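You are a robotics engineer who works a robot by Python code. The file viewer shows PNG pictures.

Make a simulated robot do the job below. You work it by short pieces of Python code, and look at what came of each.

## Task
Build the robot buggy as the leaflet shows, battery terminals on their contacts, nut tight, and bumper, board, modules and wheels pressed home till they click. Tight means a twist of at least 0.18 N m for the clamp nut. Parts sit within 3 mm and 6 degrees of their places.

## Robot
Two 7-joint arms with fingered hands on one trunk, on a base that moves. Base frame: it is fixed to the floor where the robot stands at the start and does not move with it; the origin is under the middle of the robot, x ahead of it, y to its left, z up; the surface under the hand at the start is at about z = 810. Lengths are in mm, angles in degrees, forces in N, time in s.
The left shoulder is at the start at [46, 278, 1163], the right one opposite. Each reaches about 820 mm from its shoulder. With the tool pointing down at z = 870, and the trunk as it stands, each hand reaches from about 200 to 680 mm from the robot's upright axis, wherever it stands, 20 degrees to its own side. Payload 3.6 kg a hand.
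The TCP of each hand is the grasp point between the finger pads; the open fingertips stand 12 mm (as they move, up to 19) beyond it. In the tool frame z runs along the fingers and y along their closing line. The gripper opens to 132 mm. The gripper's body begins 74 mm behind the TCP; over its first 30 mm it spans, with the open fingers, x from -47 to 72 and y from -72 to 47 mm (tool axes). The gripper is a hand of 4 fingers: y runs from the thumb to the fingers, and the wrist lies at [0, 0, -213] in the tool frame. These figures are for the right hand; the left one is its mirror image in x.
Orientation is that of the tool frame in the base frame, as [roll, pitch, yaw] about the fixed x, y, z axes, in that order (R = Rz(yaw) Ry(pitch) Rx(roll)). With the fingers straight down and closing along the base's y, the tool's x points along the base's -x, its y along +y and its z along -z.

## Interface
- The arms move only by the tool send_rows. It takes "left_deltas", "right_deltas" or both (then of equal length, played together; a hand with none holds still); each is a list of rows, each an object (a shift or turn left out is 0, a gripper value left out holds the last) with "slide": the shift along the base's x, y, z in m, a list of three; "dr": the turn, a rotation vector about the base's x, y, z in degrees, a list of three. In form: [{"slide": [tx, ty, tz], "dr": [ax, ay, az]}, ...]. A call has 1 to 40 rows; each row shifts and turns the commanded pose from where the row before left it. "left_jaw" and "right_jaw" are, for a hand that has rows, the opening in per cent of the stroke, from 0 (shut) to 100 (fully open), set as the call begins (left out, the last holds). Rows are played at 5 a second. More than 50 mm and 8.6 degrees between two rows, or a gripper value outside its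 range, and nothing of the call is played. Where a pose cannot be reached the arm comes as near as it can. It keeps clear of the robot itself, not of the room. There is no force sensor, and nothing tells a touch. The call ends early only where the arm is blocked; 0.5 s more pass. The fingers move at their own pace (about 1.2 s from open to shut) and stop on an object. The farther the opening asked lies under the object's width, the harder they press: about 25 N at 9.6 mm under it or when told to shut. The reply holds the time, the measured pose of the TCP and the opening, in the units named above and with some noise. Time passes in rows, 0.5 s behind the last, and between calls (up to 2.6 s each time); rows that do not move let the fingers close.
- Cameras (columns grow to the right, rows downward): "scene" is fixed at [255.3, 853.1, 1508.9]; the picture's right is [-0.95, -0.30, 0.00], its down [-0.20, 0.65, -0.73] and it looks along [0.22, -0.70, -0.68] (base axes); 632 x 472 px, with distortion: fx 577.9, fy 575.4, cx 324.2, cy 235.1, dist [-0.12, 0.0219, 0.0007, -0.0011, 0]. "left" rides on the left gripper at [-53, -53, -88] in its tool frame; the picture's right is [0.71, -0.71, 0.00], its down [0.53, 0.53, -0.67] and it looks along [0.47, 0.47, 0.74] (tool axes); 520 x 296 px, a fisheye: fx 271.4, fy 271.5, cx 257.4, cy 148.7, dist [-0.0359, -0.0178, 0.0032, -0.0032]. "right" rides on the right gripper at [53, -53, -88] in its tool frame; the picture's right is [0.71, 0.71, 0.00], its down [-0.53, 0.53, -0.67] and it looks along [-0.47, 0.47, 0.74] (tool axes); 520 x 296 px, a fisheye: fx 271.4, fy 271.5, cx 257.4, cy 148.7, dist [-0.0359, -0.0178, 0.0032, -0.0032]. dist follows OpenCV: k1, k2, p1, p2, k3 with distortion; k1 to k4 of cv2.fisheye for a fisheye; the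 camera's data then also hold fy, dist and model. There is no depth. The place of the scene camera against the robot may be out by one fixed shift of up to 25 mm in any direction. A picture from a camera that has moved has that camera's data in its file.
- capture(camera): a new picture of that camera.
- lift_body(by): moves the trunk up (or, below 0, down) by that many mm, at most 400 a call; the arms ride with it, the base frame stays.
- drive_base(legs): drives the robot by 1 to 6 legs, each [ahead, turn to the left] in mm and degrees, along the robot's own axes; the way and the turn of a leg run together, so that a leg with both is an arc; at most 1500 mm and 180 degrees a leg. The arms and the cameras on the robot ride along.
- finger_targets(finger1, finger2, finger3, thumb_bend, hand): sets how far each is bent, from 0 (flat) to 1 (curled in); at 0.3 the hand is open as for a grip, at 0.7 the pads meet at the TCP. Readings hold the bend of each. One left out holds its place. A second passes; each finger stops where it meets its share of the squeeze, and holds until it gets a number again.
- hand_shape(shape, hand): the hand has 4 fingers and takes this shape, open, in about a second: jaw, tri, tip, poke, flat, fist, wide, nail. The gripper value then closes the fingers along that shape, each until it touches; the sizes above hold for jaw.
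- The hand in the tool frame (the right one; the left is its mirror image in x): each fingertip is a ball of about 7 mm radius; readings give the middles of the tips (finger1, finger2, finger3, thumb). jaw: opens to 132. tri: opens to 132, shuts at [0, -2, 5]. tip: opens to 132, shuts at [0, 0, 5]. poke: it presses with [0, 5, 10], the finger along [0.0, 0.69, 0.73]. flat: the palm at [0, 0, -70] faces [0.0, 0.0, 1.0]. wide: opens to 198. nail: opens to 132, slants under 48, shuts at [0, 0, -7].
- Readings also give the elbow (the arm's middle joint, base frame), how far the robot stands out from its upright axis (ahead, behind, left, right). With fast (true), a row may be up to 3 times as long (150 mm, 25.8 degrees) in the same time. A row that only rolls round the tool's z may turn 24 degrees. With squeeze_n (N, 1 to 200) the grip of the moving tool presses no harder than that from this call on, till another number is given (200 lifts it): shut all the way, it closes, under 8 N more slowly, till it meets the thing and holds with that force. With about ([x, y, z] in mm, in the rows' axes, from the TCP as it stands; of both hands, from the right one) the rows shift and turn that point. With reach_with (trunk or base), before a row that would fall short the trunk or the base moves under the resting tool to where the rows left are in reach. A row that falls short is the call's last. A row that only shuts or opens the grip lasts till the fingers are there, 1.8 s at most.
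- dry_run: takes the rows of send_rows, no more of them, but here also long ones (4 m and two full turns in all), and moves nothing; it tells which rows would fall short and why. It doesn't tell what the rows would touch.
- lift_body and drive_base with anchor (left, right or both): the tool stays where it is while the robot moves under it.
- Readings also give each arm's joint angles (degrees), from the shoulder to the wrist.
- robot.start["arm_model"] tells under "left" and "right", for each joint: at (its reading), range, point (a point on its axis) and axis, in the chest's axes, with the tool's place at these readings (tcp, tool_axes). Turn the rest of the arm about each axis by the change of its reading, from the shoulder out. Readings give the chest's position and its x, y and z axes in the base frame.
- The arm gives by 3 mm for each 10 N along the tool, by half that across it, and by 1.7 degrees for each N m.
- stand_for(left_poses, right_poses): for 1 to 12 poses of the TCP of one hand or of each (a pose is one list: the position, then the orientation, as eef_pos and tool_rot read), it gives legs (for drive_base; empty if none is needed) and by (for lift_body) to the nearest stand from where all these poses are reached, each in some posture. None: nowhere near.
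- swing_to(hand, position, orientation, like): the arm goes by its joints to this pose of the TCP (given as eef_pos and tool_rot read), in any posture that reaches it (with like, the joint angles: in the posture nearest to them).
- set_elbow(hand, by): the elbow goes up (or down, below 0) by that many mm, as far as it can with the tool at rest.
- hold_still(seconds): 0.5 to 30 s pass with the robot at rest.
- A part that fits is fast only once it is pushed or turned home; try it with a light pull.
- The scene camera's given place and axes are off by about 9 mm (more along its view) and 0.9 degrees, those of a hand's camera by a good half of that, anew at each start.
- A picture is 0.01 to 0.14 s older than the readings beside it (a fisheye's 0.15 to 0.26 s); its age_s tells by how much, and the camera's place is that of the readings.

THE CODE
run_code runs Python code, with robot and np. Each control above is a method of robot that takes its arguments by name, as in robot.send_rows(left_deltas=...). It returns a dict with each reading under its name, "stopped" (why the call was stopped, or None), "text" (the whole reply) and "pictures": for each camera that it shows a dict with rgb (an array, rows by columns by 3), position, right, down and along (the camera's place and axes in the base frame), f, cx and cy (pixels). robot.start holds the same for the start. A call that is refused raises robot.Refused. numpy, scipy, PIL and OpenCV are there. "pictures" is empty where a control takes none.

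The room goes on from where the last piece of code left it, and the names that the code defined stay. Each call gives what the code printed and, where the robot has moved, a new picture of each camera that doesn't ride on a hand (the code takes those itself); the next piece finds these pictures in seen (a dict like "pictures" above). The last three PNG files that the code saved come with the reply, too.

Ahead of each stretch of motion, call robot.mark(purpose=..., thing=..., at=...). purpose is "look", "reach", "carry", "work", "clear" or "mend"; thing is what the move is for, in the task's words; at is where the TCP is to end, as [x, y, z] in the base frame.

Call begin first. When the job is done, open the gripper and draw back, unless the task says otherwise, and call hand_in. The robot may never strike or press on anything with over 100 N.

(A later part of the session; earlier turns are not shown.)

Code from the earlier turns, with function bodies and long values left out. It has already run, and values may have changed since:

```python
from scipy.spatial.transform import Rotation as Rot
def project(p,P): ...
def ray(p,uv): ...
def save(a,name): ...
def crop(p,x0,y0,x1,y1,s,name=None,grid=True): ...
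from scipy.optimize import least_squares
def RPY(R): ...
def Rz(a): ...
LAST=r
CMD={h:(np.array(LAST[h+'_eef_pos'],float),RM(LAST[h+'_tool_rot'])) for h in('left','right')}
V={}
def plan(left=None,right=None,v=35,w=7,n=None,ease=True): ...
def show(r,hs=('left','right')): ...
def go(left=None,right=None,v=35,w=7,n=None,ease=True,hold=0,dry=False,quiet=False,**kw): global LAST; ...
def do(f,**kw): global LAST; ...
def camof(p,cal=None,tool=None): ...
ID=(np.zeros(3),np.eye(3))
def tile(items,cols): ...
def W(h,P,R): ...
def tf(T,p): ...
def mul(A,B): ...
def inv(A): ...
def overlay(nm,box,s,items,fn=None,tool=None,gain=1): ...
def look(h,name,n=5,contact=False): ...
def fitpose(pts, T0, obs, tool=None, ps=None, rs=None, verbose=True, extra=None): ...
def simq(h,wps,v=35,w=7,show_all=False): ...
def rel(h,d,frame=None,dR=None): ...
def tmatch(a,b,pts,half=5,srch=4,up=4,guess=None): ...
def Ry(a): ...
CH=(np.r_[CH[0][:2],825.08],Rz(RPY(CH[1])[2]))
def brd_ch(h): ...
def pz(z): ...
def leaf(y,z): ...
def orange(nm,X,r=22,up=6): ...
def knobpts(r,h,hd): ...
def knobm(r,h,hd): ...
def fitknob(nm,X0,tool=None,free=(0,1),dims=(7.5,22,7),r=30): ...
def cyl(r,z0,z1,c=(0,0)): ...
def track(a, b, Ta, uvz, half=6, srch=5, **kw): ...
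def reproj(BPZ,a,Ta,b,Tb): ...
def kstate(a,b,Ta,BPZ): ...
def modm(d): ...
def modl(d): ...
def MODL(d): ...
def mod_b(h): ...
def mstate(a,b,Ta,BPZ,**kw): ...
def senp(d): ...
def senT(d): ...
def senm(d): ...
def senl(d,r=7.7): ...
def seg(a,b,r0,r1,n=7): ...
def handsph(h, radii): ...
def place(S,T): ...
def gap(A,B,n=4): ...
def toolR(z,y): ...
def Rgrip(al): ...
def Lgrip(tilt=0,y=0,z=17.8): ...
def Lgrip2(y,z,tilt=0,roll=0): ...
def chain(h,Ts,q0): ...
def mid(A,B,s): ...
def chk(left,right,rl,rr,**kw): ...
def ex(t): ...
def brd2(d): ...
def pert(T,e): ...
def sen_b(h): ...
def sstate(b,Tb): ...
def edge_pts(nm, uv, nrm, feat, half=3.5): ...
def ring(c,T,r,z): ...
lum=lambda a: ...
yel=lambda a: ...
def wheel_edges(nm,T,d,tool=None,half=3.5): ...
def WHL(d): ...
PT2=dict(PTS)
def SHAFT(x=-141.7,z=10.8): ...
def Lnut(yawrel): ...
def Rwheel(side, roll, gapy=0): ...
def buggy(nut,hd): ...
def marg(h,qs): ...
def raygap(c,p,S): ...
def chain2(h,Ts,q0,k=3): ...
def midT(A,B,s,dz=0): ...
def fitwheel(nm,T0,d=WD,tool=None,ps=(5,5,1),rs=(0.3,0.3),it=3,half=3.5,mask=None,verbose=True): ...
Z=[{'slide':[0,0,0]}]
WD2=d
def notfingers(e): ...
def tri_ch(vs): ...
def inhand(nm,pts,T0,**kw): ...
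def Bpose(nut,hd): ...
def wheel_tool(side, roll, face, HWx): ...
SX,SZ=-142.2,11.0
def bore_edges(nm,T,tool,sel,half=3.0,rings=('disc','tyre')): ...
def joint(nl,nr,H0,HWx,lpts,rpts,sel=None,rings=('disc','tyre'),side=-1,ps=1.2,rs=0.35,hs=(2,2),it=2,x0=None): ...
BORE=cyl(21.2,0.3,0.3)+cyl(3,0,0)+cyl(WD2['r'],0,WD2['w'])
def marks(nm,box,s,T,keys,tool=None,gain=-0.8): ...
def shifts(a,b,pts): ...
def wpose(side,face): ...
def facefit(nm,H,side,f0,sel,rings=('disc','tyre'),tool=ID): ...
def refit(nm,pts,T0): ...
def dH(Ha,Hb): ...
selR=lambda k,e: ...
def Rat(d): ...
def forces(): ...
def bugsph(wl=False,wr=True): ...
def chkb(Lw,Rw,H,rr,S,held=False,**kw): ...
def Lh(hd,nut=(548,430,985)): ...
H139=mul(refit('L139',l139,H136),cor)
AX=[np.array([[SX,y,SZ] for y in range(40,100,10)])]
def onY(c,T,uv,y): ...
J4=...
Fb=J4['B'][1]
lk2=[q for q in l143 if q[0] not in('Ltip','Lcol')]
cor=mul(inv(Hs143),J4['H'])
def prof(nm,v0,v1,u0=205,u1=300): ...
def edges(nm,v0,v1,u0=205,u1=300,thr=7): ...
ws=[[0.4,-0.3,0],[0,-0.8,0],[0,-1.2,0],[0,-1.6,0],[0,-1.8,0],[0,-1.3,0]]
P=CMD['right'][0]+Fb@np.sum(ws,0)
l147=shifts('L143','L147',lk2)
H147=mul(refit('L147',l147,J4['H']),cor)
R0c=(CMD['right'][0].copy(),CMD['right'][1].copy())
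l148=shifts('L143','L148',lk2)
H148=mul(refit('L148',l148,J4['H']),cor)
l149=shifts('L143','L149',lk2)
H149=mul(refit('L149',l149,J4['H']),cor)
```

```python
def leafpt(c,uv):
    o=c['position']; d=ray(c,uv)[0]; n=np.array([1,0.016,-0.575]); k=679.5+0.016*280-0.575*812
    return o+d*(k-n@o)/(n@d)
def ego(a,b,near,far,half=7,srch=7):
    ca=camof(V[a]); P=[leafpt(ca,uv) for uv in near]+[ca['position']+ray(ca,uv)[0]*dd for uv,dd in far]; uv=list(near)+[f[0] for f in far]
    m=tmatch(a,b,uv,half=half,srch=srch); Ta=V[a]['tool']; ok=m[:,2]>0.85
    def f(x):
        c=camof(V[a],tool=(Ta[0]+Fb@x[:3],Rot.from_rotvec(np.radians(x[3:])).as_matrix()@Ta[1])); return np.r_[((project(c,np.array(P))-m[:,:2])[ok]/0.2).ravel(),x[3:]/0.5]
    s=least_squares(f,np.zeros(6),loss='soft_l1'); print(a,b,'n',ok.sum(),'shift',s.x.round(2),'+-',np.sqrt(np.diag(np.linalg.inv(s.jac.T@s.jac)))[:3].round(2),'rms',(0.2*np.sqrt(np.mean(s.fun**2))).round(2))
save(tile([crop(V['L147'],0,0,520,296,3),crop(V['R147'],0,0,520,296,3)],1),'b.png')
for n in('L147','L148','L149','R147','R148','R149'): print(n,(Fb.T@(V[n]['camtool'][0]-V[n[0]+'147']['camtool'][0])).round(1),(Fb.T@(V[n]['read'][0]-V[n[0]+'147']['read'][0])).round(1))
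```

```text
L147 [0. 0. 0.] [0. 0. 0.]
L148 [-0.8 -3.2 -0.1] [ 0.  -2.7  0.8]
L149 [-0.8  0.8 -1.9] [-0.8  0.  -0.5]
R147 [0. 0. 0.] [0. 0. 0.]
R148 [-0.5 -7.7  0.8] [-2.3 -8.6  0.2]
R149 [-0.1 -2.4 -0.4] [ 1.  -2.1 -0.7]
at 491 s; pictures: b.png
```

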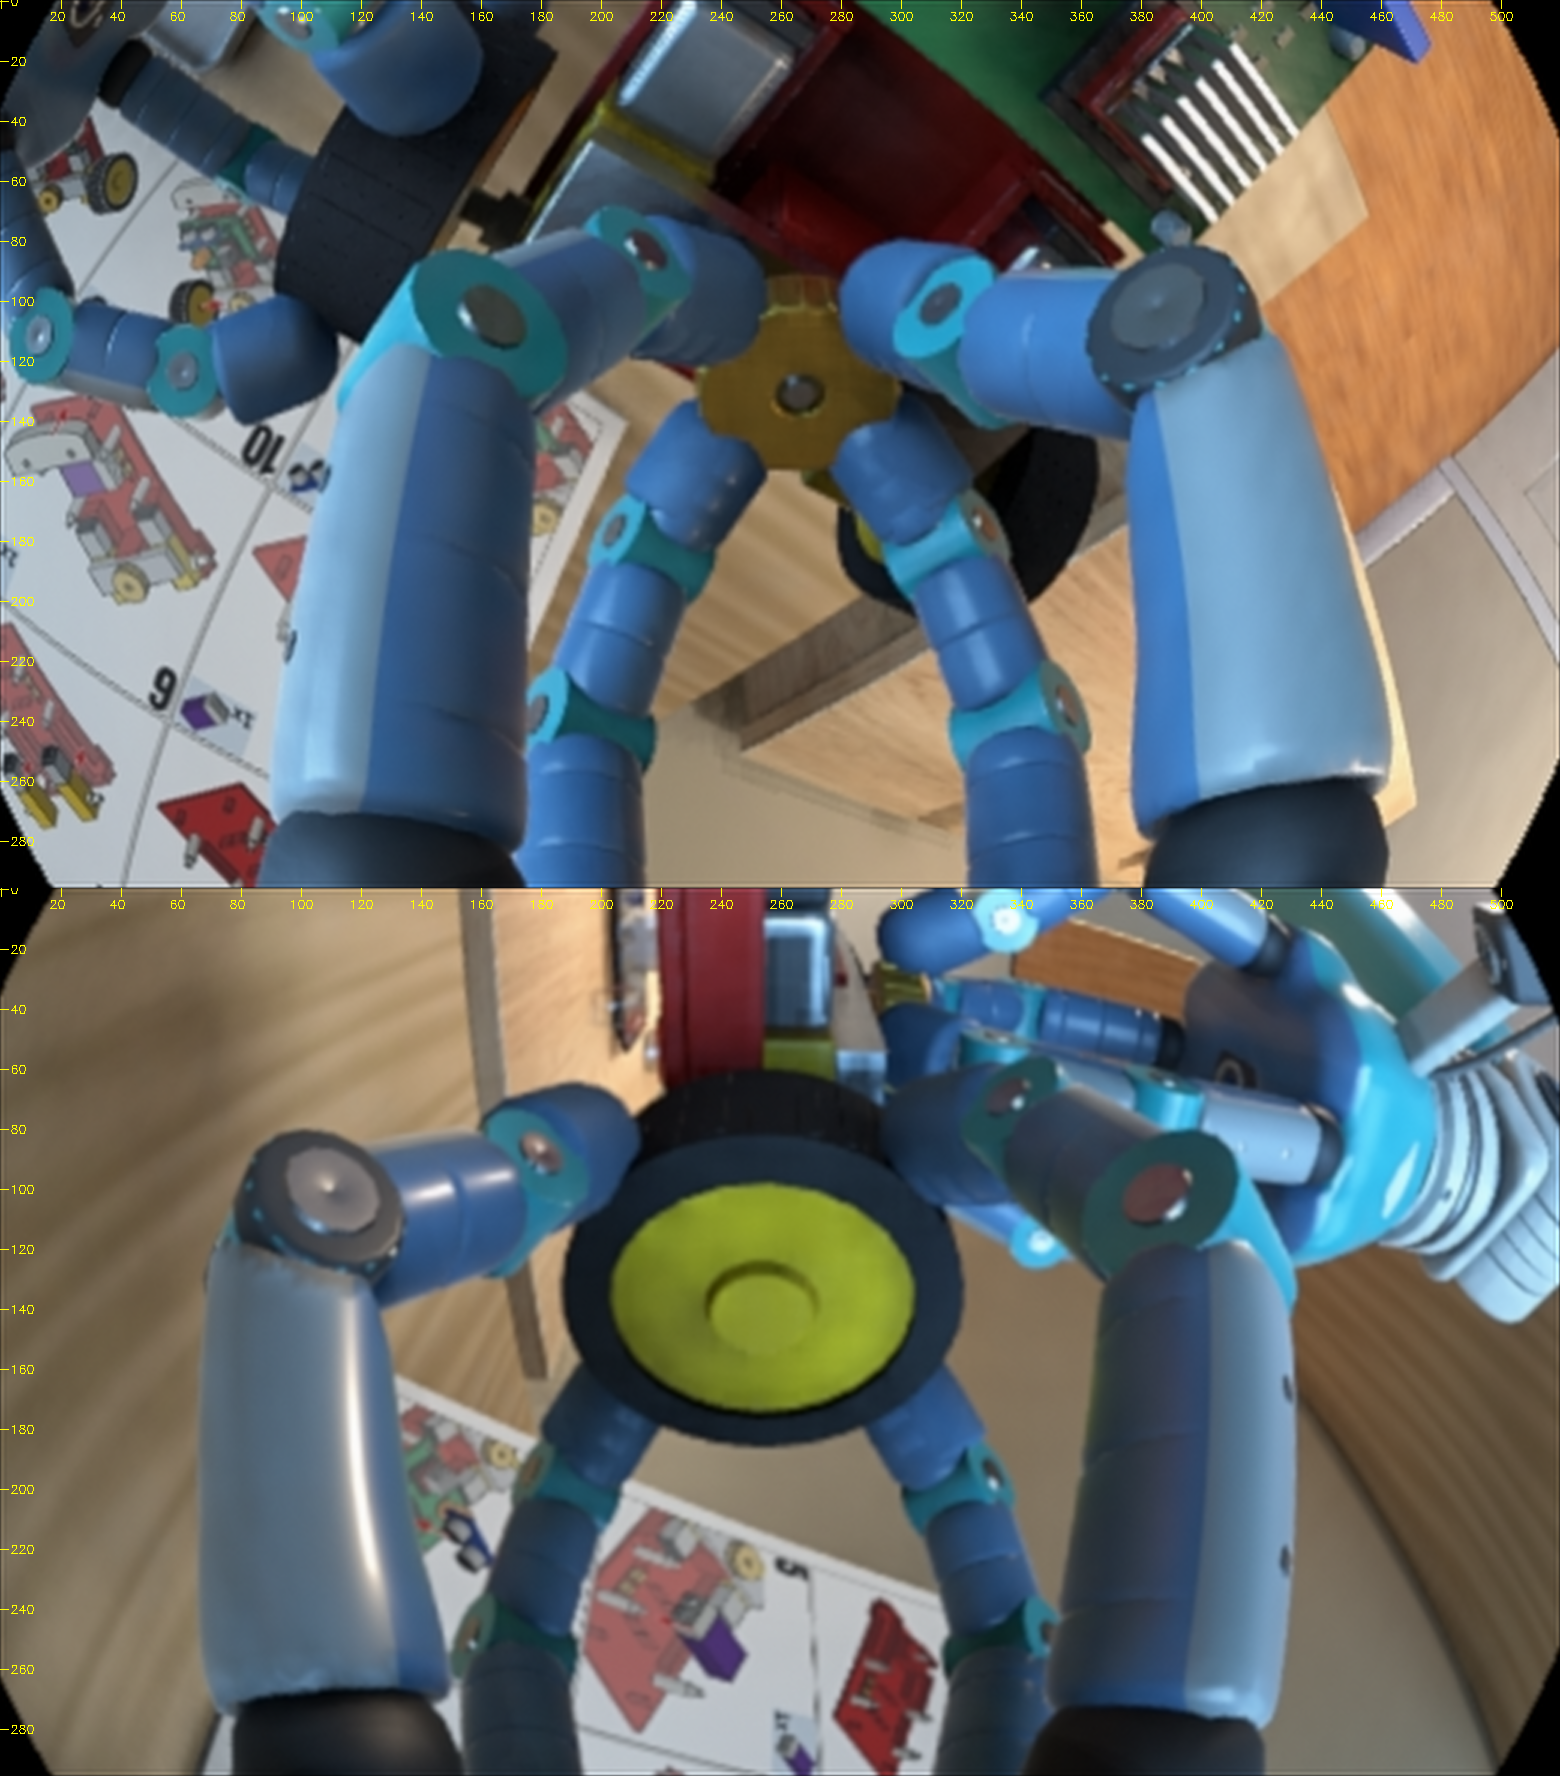

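```python
nearL=[(87,148),(54,229),(68,236),(42,193),(28,160),(14,146),(66,190),(28,264),(12,266),(64,282),(84,276),(182,172),(205,142),(38,60),(58,266)]
farL=[((247,248),700),((455,71),500),((482,153),1500),((232,234),700),((378,288),900),((470,268),900),((420,101),500),((500,200),1500)]
nearR=[(248,224),(263,225),(222,266),(229,240),(240,255),(212,278),(295,240),(297,280),(263,283),(166,188),(154,217),(210,232)]
farR=[((180,162),800),((208,50),900),((337,28),1500),((202,38),900),((160,10),600),((470,200),1500)]
for b in('L143','L145','L148','L149'): ego('L147',b,nearL,farL)
for b in('R146','R148','R149'): ego('R147',b,nearR,farR,srch=12)
```

```text
L147 L143 n 23 shift [-0.14 -0.01 -0.16  0.01 -0.    0.02] +- [0.18 0.12 0.15] rms 0.05
L147 L145 n 23 shift [-0.05  0.11 -0.14  0.    0.01  0.01] +- [0.18 0.12 0.15] rms 0.05
L147 L148 n 22 shift [-0.4  -2.58  0.23  0.3  -0.02  0.12] +- [0.23 0.17 0.25] rms 0.49
L147 L149 n 21 shift [-0.19  1.39 -0.3  -0.12 -0.   -0.01] +- [0.22 0.15 0.23] rms 0.22
R147 R146 n 18 shift [-0.57  6.81 -0.47  0.02  0.01 -0.16] +- [0.36 0.21 0.32] rms 0.53
R147 R148 n 18 shift [-1.3  -8.29 -0.03 -0.12 -0.06  0.09] +- [0.38 0.21 0.37] rms 1.15
R147 R149 n 18 shift [-0.66 -2.99 -0.78  0.06 -0.01  0.17] +- [0.31 0.15 0.17] rms 0.18
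at 491 s; pictures: none, as the robot has not moved
```

```python
print('CH',CH[0],RPY(CH[1]))
B=mul(V['L139']['tool'],H139)
o=[('R139','urr',(259,189.8)),('R139','urrb',(245,190)),('R139','ufr',(259.5,202.5),1.2),('R139','pFR',(245.3,199.2),1.2),('R139','motL',(264,15.6)),('R139',np.array([SX,-46.4-WD2['w']-1.5,SZ]),(247.7,75.8),1.0),('R139',np.array([-26.2,-39.5,28.3]),(273,178.2))]
B139=fitpose(PT2,B,o,ps=(2,2,2),rs=(1,1,1))
BAT=[np.array([PT2[k] for k in 'ABCDA']),np.array([PT2['A'],PT2['A']*[1,1,0],PT2['B']*[1,1,0],PT2['B']])]
save(tile([overlay('R139',(228,115,290,185),14,[(B139,BAT)],gain=-0.7),overlay('R139',(228,115,290,185),14,[],gain=-0.7)],2),'a.png')
```

```text
CH [586.74 358.51 825.08] [  0.     0.   -69.19]
d [ 0.58 -1.76 -0.24 -0.54 -0.44 -0.44] +- [0.82 0.71 0.53 0.4  0.28 0.36]
res [('urr', [-0.3, -0.0]), ('urrb', [0.3, -0.2]), ('ufr', [-0.4, -0.7]), ('pFR', [-1.0, 0.8]), ('motL', [0.1, -0.0]), (5, [-0.1, 0.3]), (6, [0.5, -0.2])]
at 491 s; pictures: a.png
```

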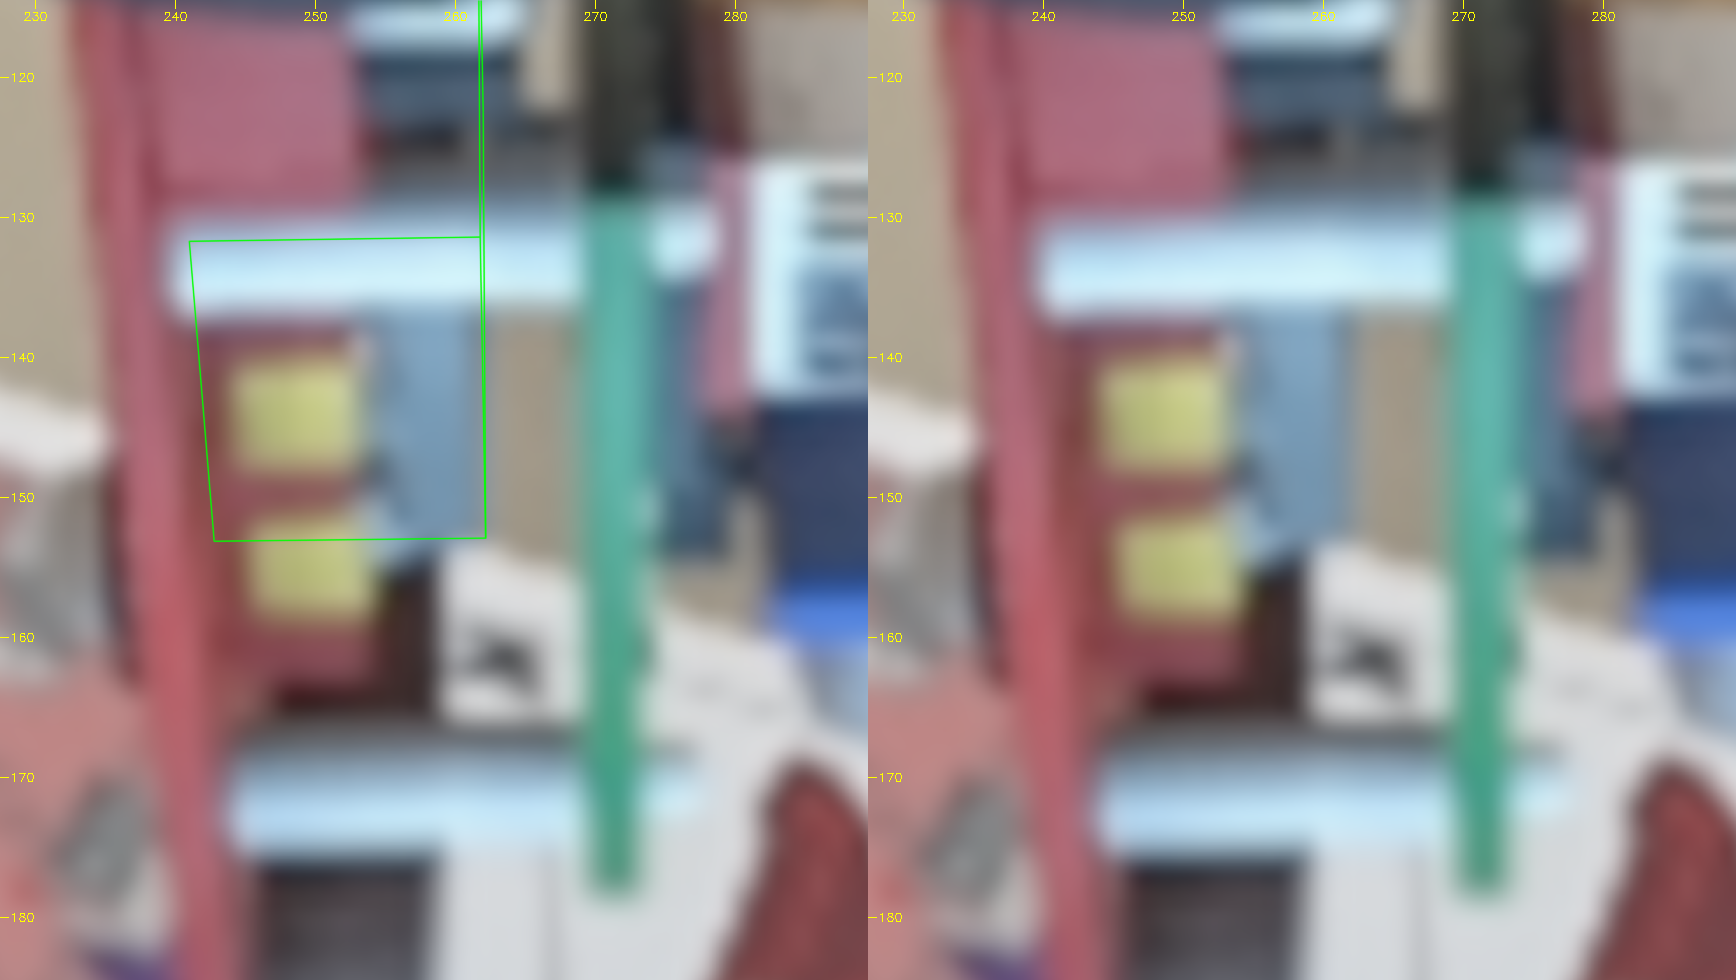

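```python
Ra=Rat([0,-4.8,0]); Rb=Rat([0,45,0])
robot.mark(purpose='clear',thing='second wheel',at=Rb[0].tolist())
go(right=[Ra],n=2,hold=1,right_jaw=58,quiet=True); print(LAST['right_opening'])
if LAST['right_opening']>66:
    go(right=[Rb],v=22,hold=1)
show(LAST,['left'])
look('left','L150'); look('right','R150')
l150=shifts('L143','L150',lk2); H150=mul(refit('L150',l150,J4['H']),cor); print(dH(J4['H'],H150))
save(tile([overlay('L150',(0,0,520,296),3,[(mul(H150,wpose(1,46.4)),BORE),(mul(H150,wpose(-1,46.4)),BORE)],tool=ID),crop(V['R150'],0,0,520,296,3,grid=False)],1),'b.png')
save(tile([overlay(n,(140,0,220,100),10,[],gain=-0.6) for n in('L148','L150')],2),'a.png')
```

```text
74.7
right: pos [581.1 316.4 952.6] err [0.37 0.98 1.55] rot err [ 0.02 -0.41 -0.06] open 76.0 bend [0.47, 0.47, 0.47, 0.47] q [34.6, 32.1, -30.9, 84.1, 130.3, -57.7, -38.0]
left: pos [547.5 428.5 986.5] err [-0.31 -1.45  2.48] rot err [ 0.07 -0.28  0.09] open 23.1 bend [0.64, 0.65, 0.66, 0.63] q [89.2, 29.0, -67.7, 82.8, -86.4, 97.7, -115.6]
[('stud2', [-0.3, -0.6]), ('barLF', [1.0, -1.1]), ('RRt', [0.1, 0.4]), ('fin1', [0.0, -0.3]), ('fin1b', [0.3, 0.1]), ('fin6', [0.0, -0.1]), ('fin6b', [0.2, 0.4]), ('sock', [0.4, -0.3]), ('FRt', [0.2, 0.7])]
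(array([ 0.13,  0.14, -0.17]), array([-0.65,  0.12, -0.3 ]))
at 494 s; pictures: scene, b.png, a.png
```

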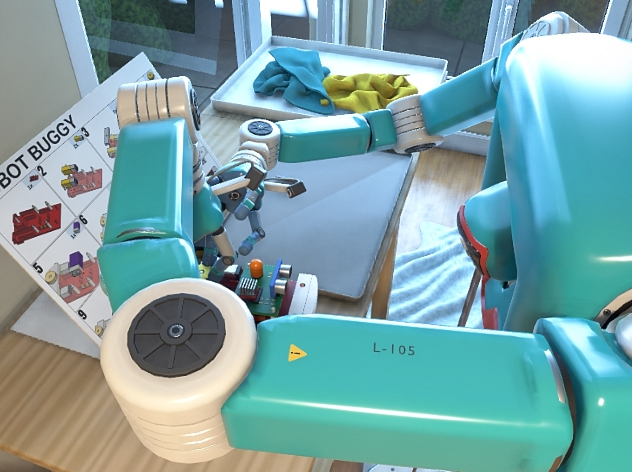

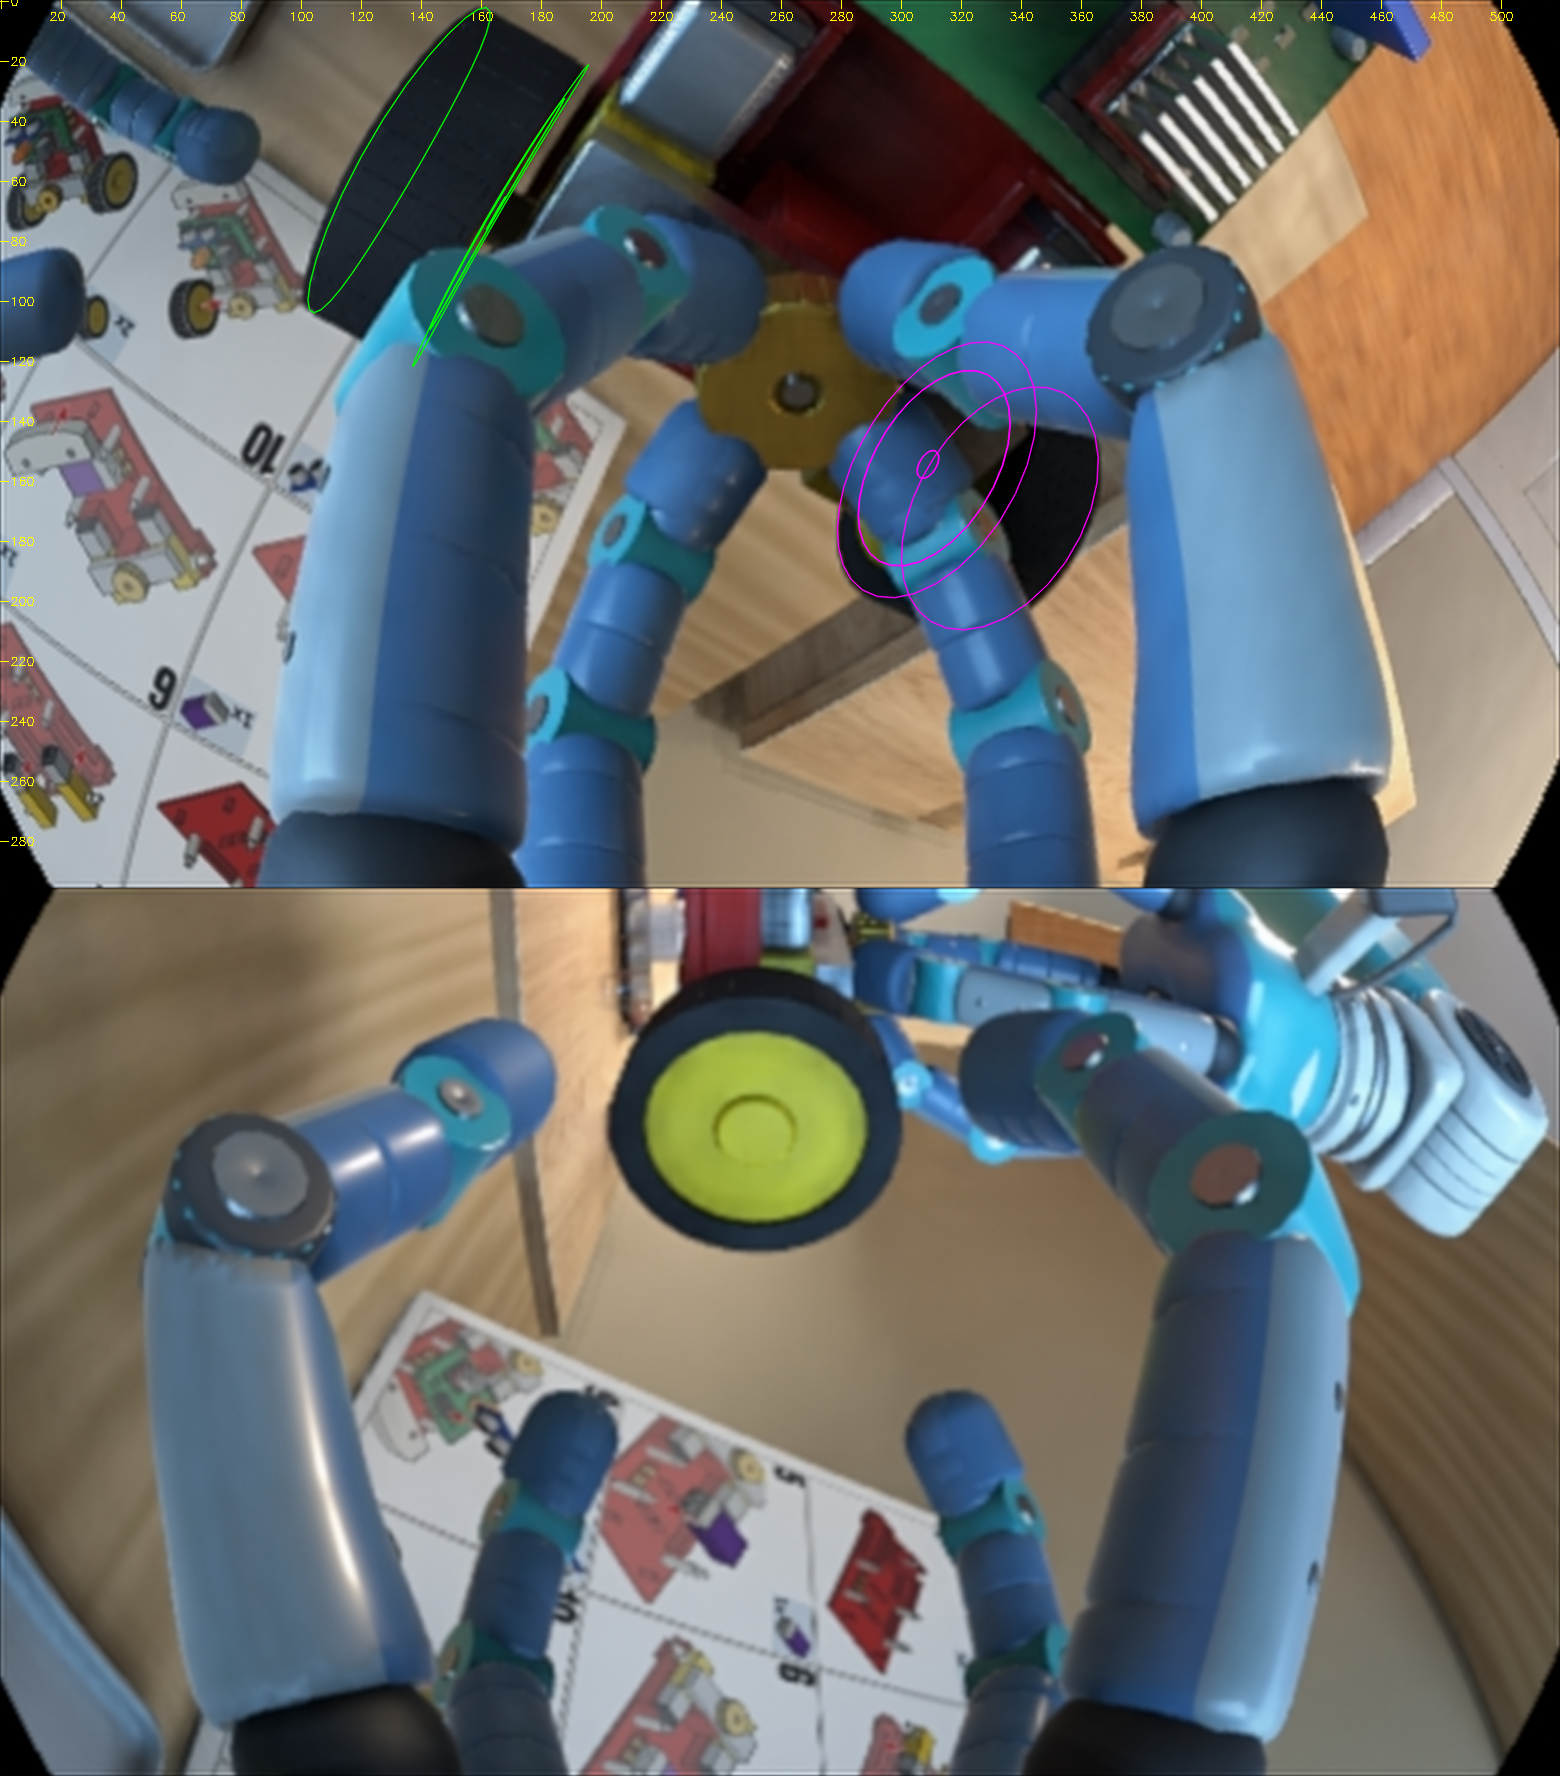

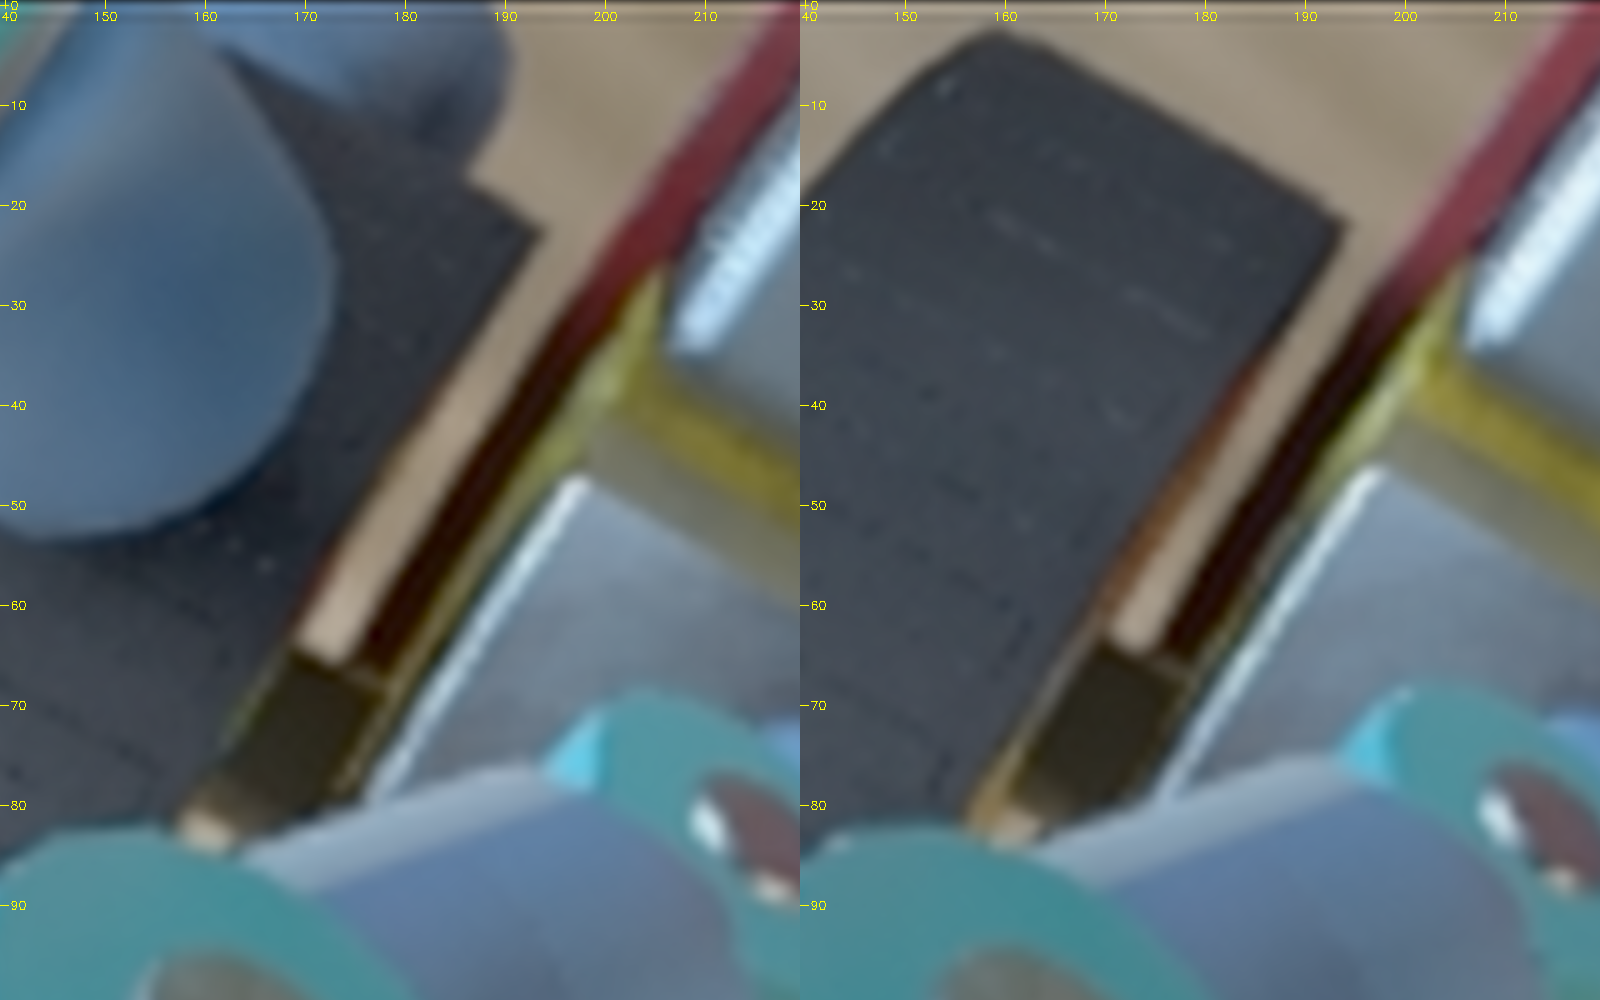

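```python
Hc=H150
def Bfin(dz,hd=-69.0,xy=(540.3,478.0)):
    R=Rz(hd)@Ry(1.15); ax=np.array([SX,0,SZ]); n=np.array([-127.74,0,43.]); P=np.r_[np.array(xy)-(R@n)[:2],810.7+WD2['r']+dz-(R@ax)[2]]; return (P,R)
print('caster',tf(Bfin(0),np.array([-19,0,-14.2])),'origin',Bfin(0)[0])
def Lb(B): return W('left',*mul(B,inv(Hc)))
Lw=[Lb(Bfin(100,-140,(546,442))),Lb(Bfin(68,-105,(543,461))),Lb(Bfin(28,-74,(540.6,476))),Lb(Bfin(7))]
z=np.array([0.08,0.87,-0.48]); z/=np.linalg.norm(z); cd=np.cross([0,0,1],z); cd/=np.linalg.norm(cd); Rf=toolR(z,(-cd+np.cross(z,cd))/2**.5); print((Rf@[1,-1,0]/2**.5).round(2))
Rfin=W('right',[480,215,915],Rf)
Rw=[(np.array([570,245,950.]),mid(CMD['right'][1],Rf,0.2)),(np.array([525,215,935.]),mid(CMD['right'][1],Rf,0.6)),Rfin]
chkb(Lw,Rw,Hc,[45]*4,bugsph(True,True),v=22,w=6); o=chk(Lw,Rw,[17]*4,[45]*4,v=22,w=6)
_,po=plan(left=Lw,right=Rw,v=22,w=6); print([round((place(bugsph(True,True),mul((P,R),Hc))['bug']@[0,0,1,-1]).min()) for P,R in zip(*po['left'])])
simq('right',Rw,22,6); simq('left',Lw,22,6)
c=camof(V['R150'],tool=Rfin); print(c['position'],project(c,tf(Bfin(0),np.array([[-53,-28,8],[0,0,8],[SX,-60,SZ],[SX,60,SZ]]))))
S=place(handsph('right',[45]*4),Rfin); print([raygap(c['position'],p_,S) for p_ in tf(Bfin(0),np.array([[-53,-28,8],[0,0,8],[SX,-60,SZ]]))])
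r=go(left=Lw,right=Rw,v=22,w=6,dry=True)
```

```text
caster [578.85 377.57 810.74] origin [585.76 359.57 824.56]
[-1.    0.09 -0.  ]
buggy-hand, buggy-leaflet [(48.3, 129), (58.1, 125), (70.7, 120), (80.3, 116), (81.4, 112), (79.6, 109), (75.9, 105), (73.8, 101), (69.6, 98), (70.2, 95), (76.5, 93), (86.3, 91), (91.8, 89), (102.1, 86), (110.0, 84), (113.9, 82), (116.0, 81), (121.8, 68), (132.5, 56), (137.2, 51)]
rows 20 min gap (66.1, 'f1', 'f1') lowest L 863 lowest R 877
[920, 918, 916, 913, 911, 908, 904, 898, 893, 888, 883, 878, 871, 864, 857, 850, 842, 834, 820, 815]
right end q [ 23.  67. -40. 128.  94. -34.   9.] worst 0.0 min [ 22.  33. -40.  85.  94. -58. -37.] max [ 34.  67. -29. 128. 130. -34.   9.] elbow [ 320. -224. 1032.]
left end q [ 75.  37. -71.  93. -98.  84. -16.] worst 0.0 min [  75.   29.  -71.   83.  -98.   84. -114.] max [ 89.  37. -68.  94. -87.  97. -16.] elbow [ 374.  726. 1109.]
[401.49 146.43 958.54] [[273.68  52.01]
 [257.96 101.26]
 [301.2  -10.19]
 [309.09  52.69]]
[(np.float64(16.6), 'f1'), (np.float64(21.9), 'f1'), (np.float64(23.2), 'f1')]
20 rows; every row is in reach
left fingertips at the last pose, as now bent (base frame): [[556.0, 480.0, 875.0], [536.0, 492.0, 874.0], [525.0, 473.0, 874.0], [543.0, 461.0, 875.0]]
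right fingertips at the last pose, as now bent (base frame): [[450.0, 238.0, 942.0], [513.0, 232.0, 942.0], [511.0, 201.0, 886.0], [447.0, 207.0, 886.0]]
at 494 s; pictures: scene
```

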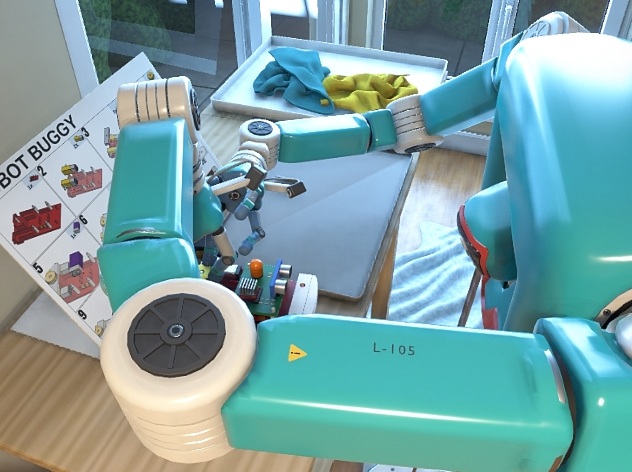

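```python
z=np.array([-0.1,0.87,-0.48]); z/=np.linalg.norm(z); cd=np.cross([0,0,1],z); cd/=np.linalg.norm(cd); Rf=toolR(z,(-cd+np.cross(z,cd))/2**.5)
Rfin=W('right',[470,218,912],Rf)
Rw=[(np.array([570,245,950.]),mid(CMD['right'][1],Rf,0.2)),(np.array([520,215,933.]),mid(CMD['right'][1],Rf,0.6)),Rfin]
chkb(Lw,Rw,Hc,[45]*4,bugsph(True,True),v=20,w=6); o=chk(Lw,Rw,[17]*4,[45]*4,v=20,w=6)
r=go(left=Lw,right=Rw,v=20,w=6,dry=True)
if 'every row is in reach' in r['text']:
    robot.mark(purpose='carry',thing='finished buggy back to its place on the table',at=Lb(Bfin(0))[0].tolist())
    go(left=Lw,right=Rw,v=20,w=6,hold=2)
    look('left','L151'); look('right','R151'); look('scene','S99')
    l151=shifts('L143','L151',lk2)
    save(tile([crop(V['L151'],0,0,520,296,3,grid=False),crop(V['R151'],0,0,520,296,3,grid=False)],1),'b.png')
    B=mul(V['L151']['tool'],H150); print(B[0],RPY(B[1]))
    save(overlay('R151',(215,10,365,150),8,[(mul(B,wpose(1,46.4)),BORE),(mul(B,wpose(-1,46.4)),BORE),(B,BAT)],gain=-0.8),'a.png')
```

```text
buggy-hand, buggy-leaflet [(48.4, 129), (58.5, 125), (71.4, 120), (82.3, 116), (83.5, 112), (82.2, 109), (78.9, 105), (76.0, 101), (72.1, 98), (73.9, 95), (81.5, 93), (83.3, 91), (89.4, 89), (99.0, 86), (104.9, 84), (106.7, 82), (109.8, 81), (117.9, 67), (126.2, 55), (130.1, 51)]
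rows 20 min gap (66.3, 'f1', 'f1') lowest L 863 lowest R 874
20 rows; every row is in reach
left fingertips at the last pose, as now bent (base frame): [[556.0, 480.0, 874.0], [536.0, 492.0, 874.0], [525.0, 473.0, 874.0], [543.0, 461.0, 875.0]]
right fingertips at the last pose, as now bent (base frame): [[436.0, 233.0, 938.0], [499.0, 241.0, 938.0], [503.0, 210.0, 883.0], [440.0, 203.0, 882.0]]
left: pos [538.2 475.9 878. ] err [-2.48 -1.35  1.61] rot err [0.4  0.06 0.13] open 23.2 bend [0.64, 0.65, 0.66, 0.63] q [75.6, 37.1, -72.2, 93.6, -97.8, 83.8, -15.3]
right: pos [469.7 218.  913.2] err [0.3 1.2 1.2] rot err [0.27 0.1  0.04] open 76.0 bend [0.47, 0.47, 0.47, 0.47] q [24.8, 62.6, -37.2, 121.8, 108.4, -45.8, -9.0]
[('stud2', [0.2, 0.2]), ('barLF', [3.4, -0.7]), ('RRt', [1.3, -0.1]), ('fin1', [0.6, -0.3]), ('fin1b', [0.2, 0.1]), ('fin6', [0.5, 0.2]), ('fin6b', [0.1, 0.2]), ('sock', [1.2, 0.4]), ('FRt', [0.7, 1.5])]
[585.6  359.62 830.95] [ -0.06   1.44 -68.94]
at 499 s; pictures: scene, b.png, a.png
```

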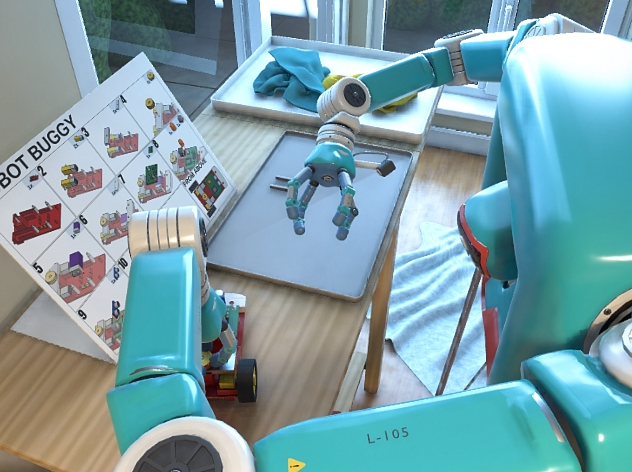

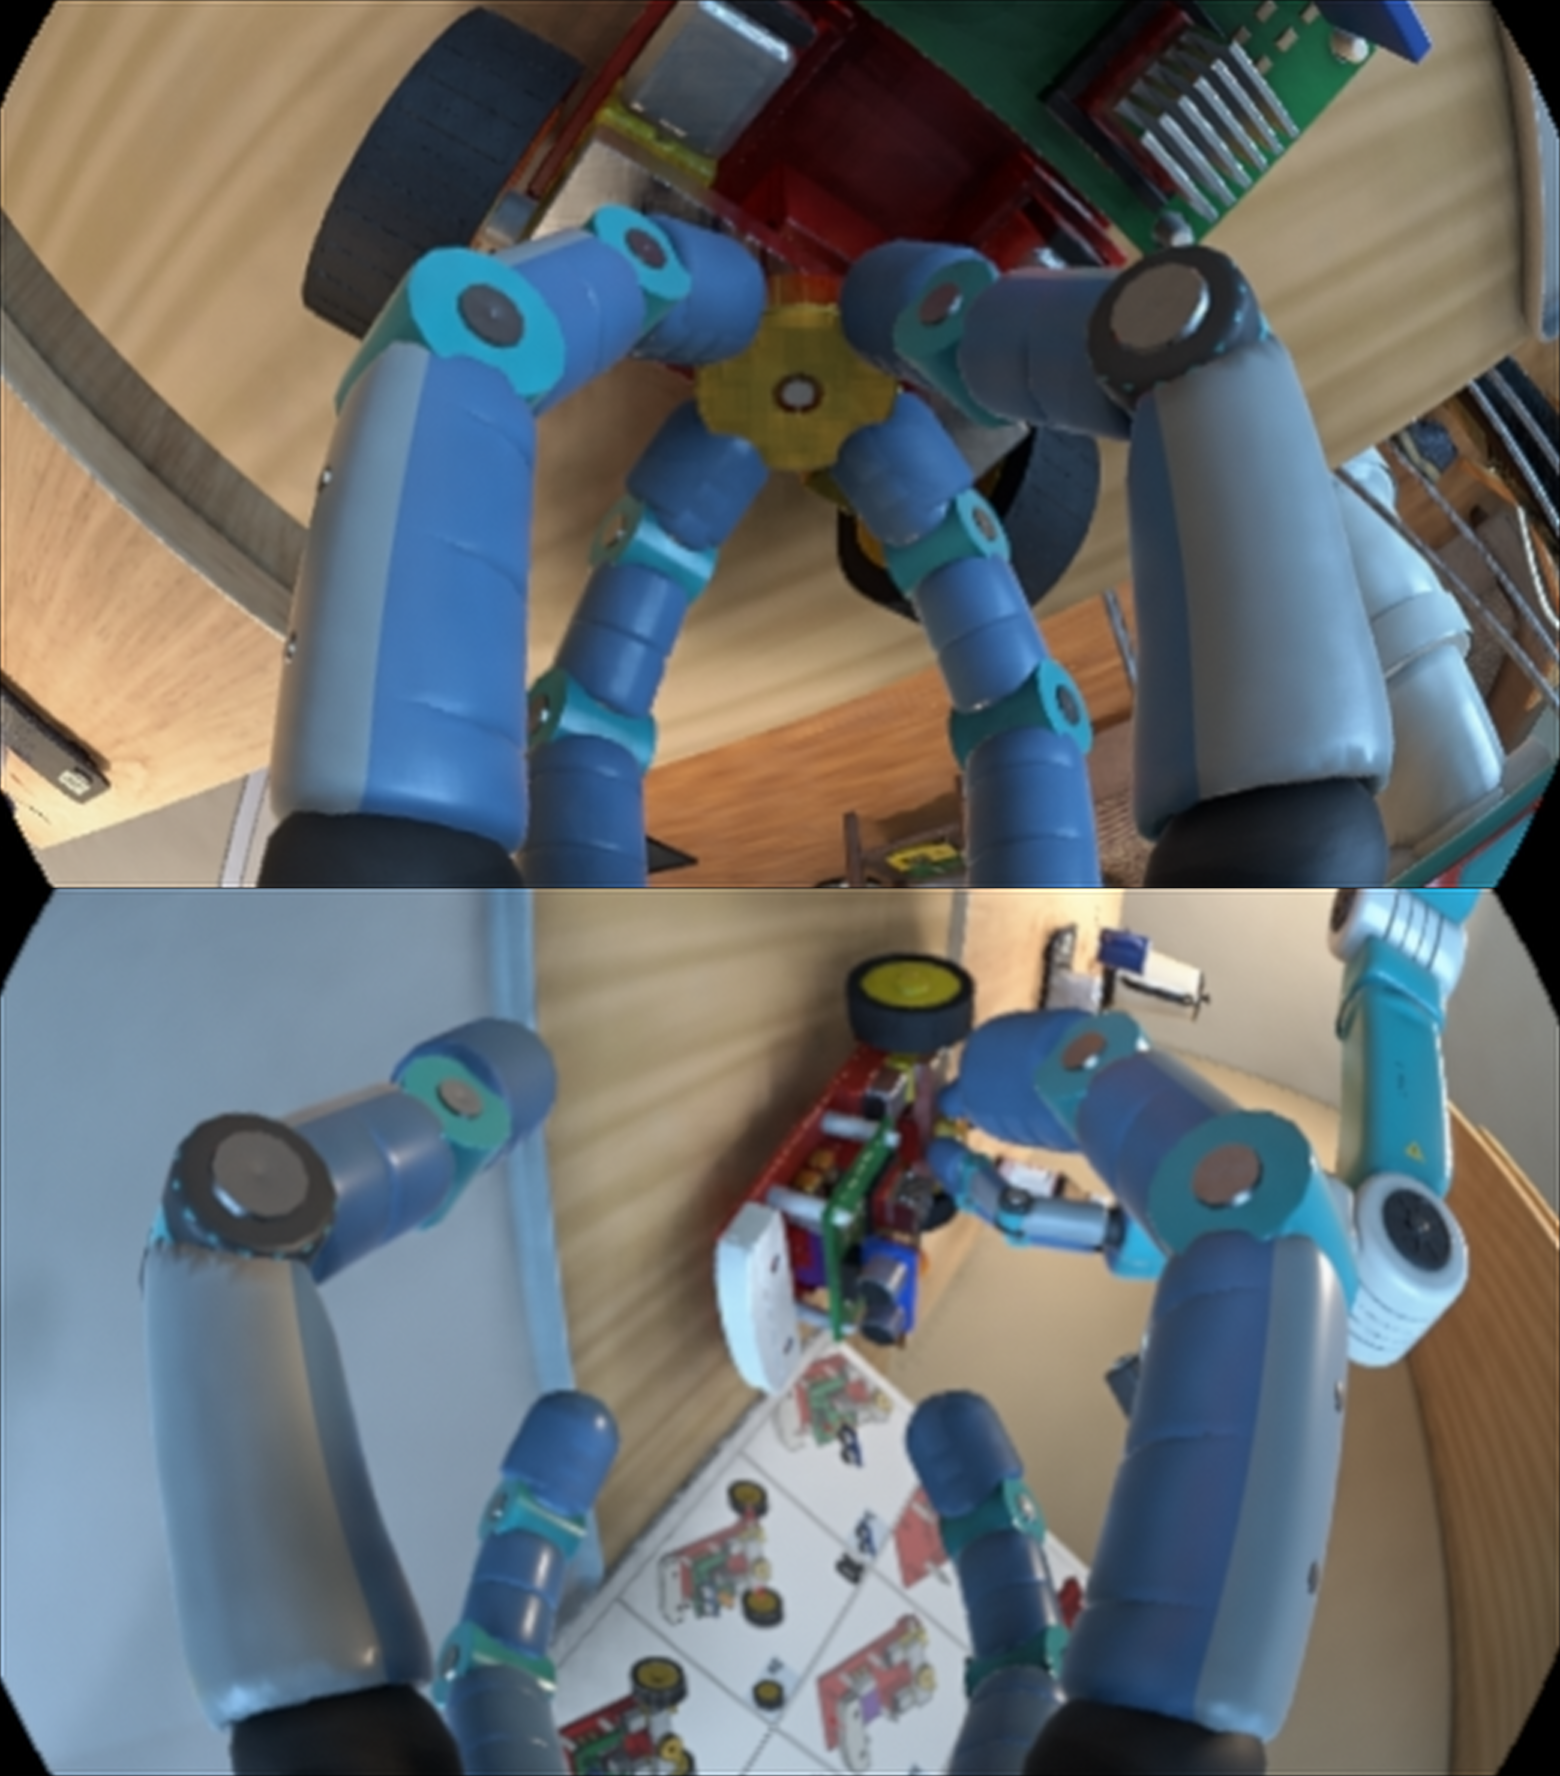

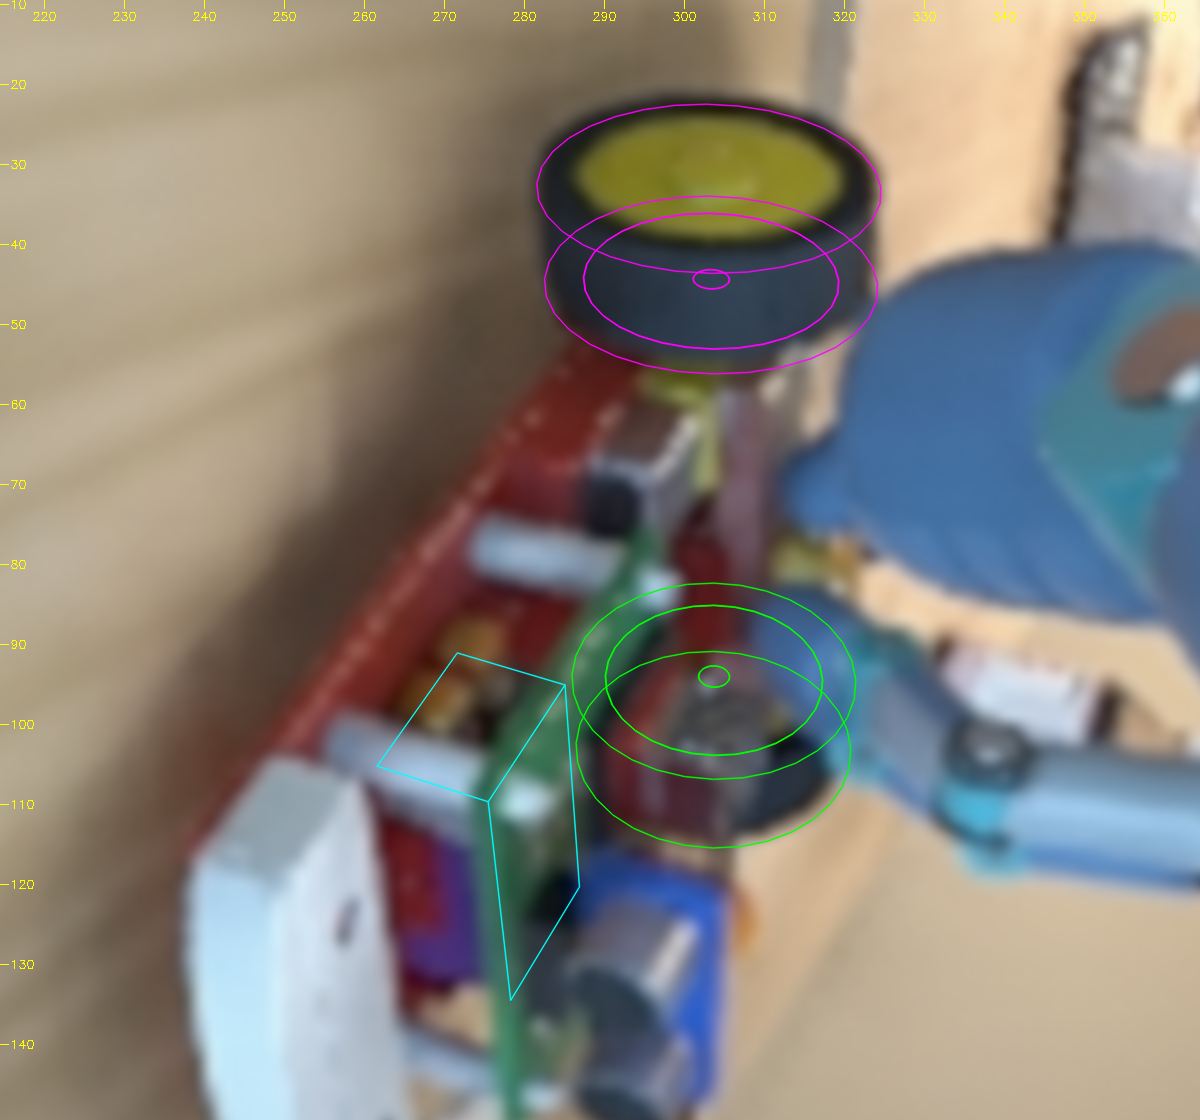

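```python
go(left=[rel('left',[0,0,-8])],n=4,hold=2)
look('left','L152',contact=True); look('right','R152')
pp=[(303,31),(247,110),(296,130),(297,83),(276,78)]
print((tmatch('R151','R152',pp,half=6,srch=8)-np.c_[np.array(pp),np.zeros(5)]).round(2))
c=camof(V['R151']); Pw=tf(B,np.array([[SX,-66,SZ],[-8,-45,8]])); print('expected for 7 mm',project(c,Pw-[0,0,7])-project(c,Pw))
l152=shifts('L151','L152',lk2)
save(overlay('R152',(215,10,365,170),7,[],gain=-0.8),'a.png')
```

```text
left: pos [540.  476.9 869.8] err [-0.68 -0.35  1.41] rot err [0.21 0.02 0.03] open 23.2 bend [0.64, 0.65, 0.66, 0.63] q [75.0, 36.7, -72.6, 93.1, -98.5, 83.1, -15.5]
[[-6.29 -0.69  0.87]
 [-5.77 -0.69  0.99]
 [-5.8  -1.22  0.95]
 [-5.8  -0.62  0.98]
 [-6.11 -0.45  0.99]]
expected for 7 mm [[-5.09 -0.98]
 [-5.89 -1.8 ]]
[('stud2', [0.1, 0.3]), ('barLF', [0.0, -0.0]), ('RRt', [0.5, -0.2]), ('fin1', [0.5, 0.8]), ('fin1b', [0.2, 0.3]), ('fin6', [0.9, 0.7]), ('fin6b', [0.6, 0.2]), ('sock', [0.5, -0.1]), ('FRt', [0.9, 0.2])]
at 501 s; pictures: scene, a.png
```

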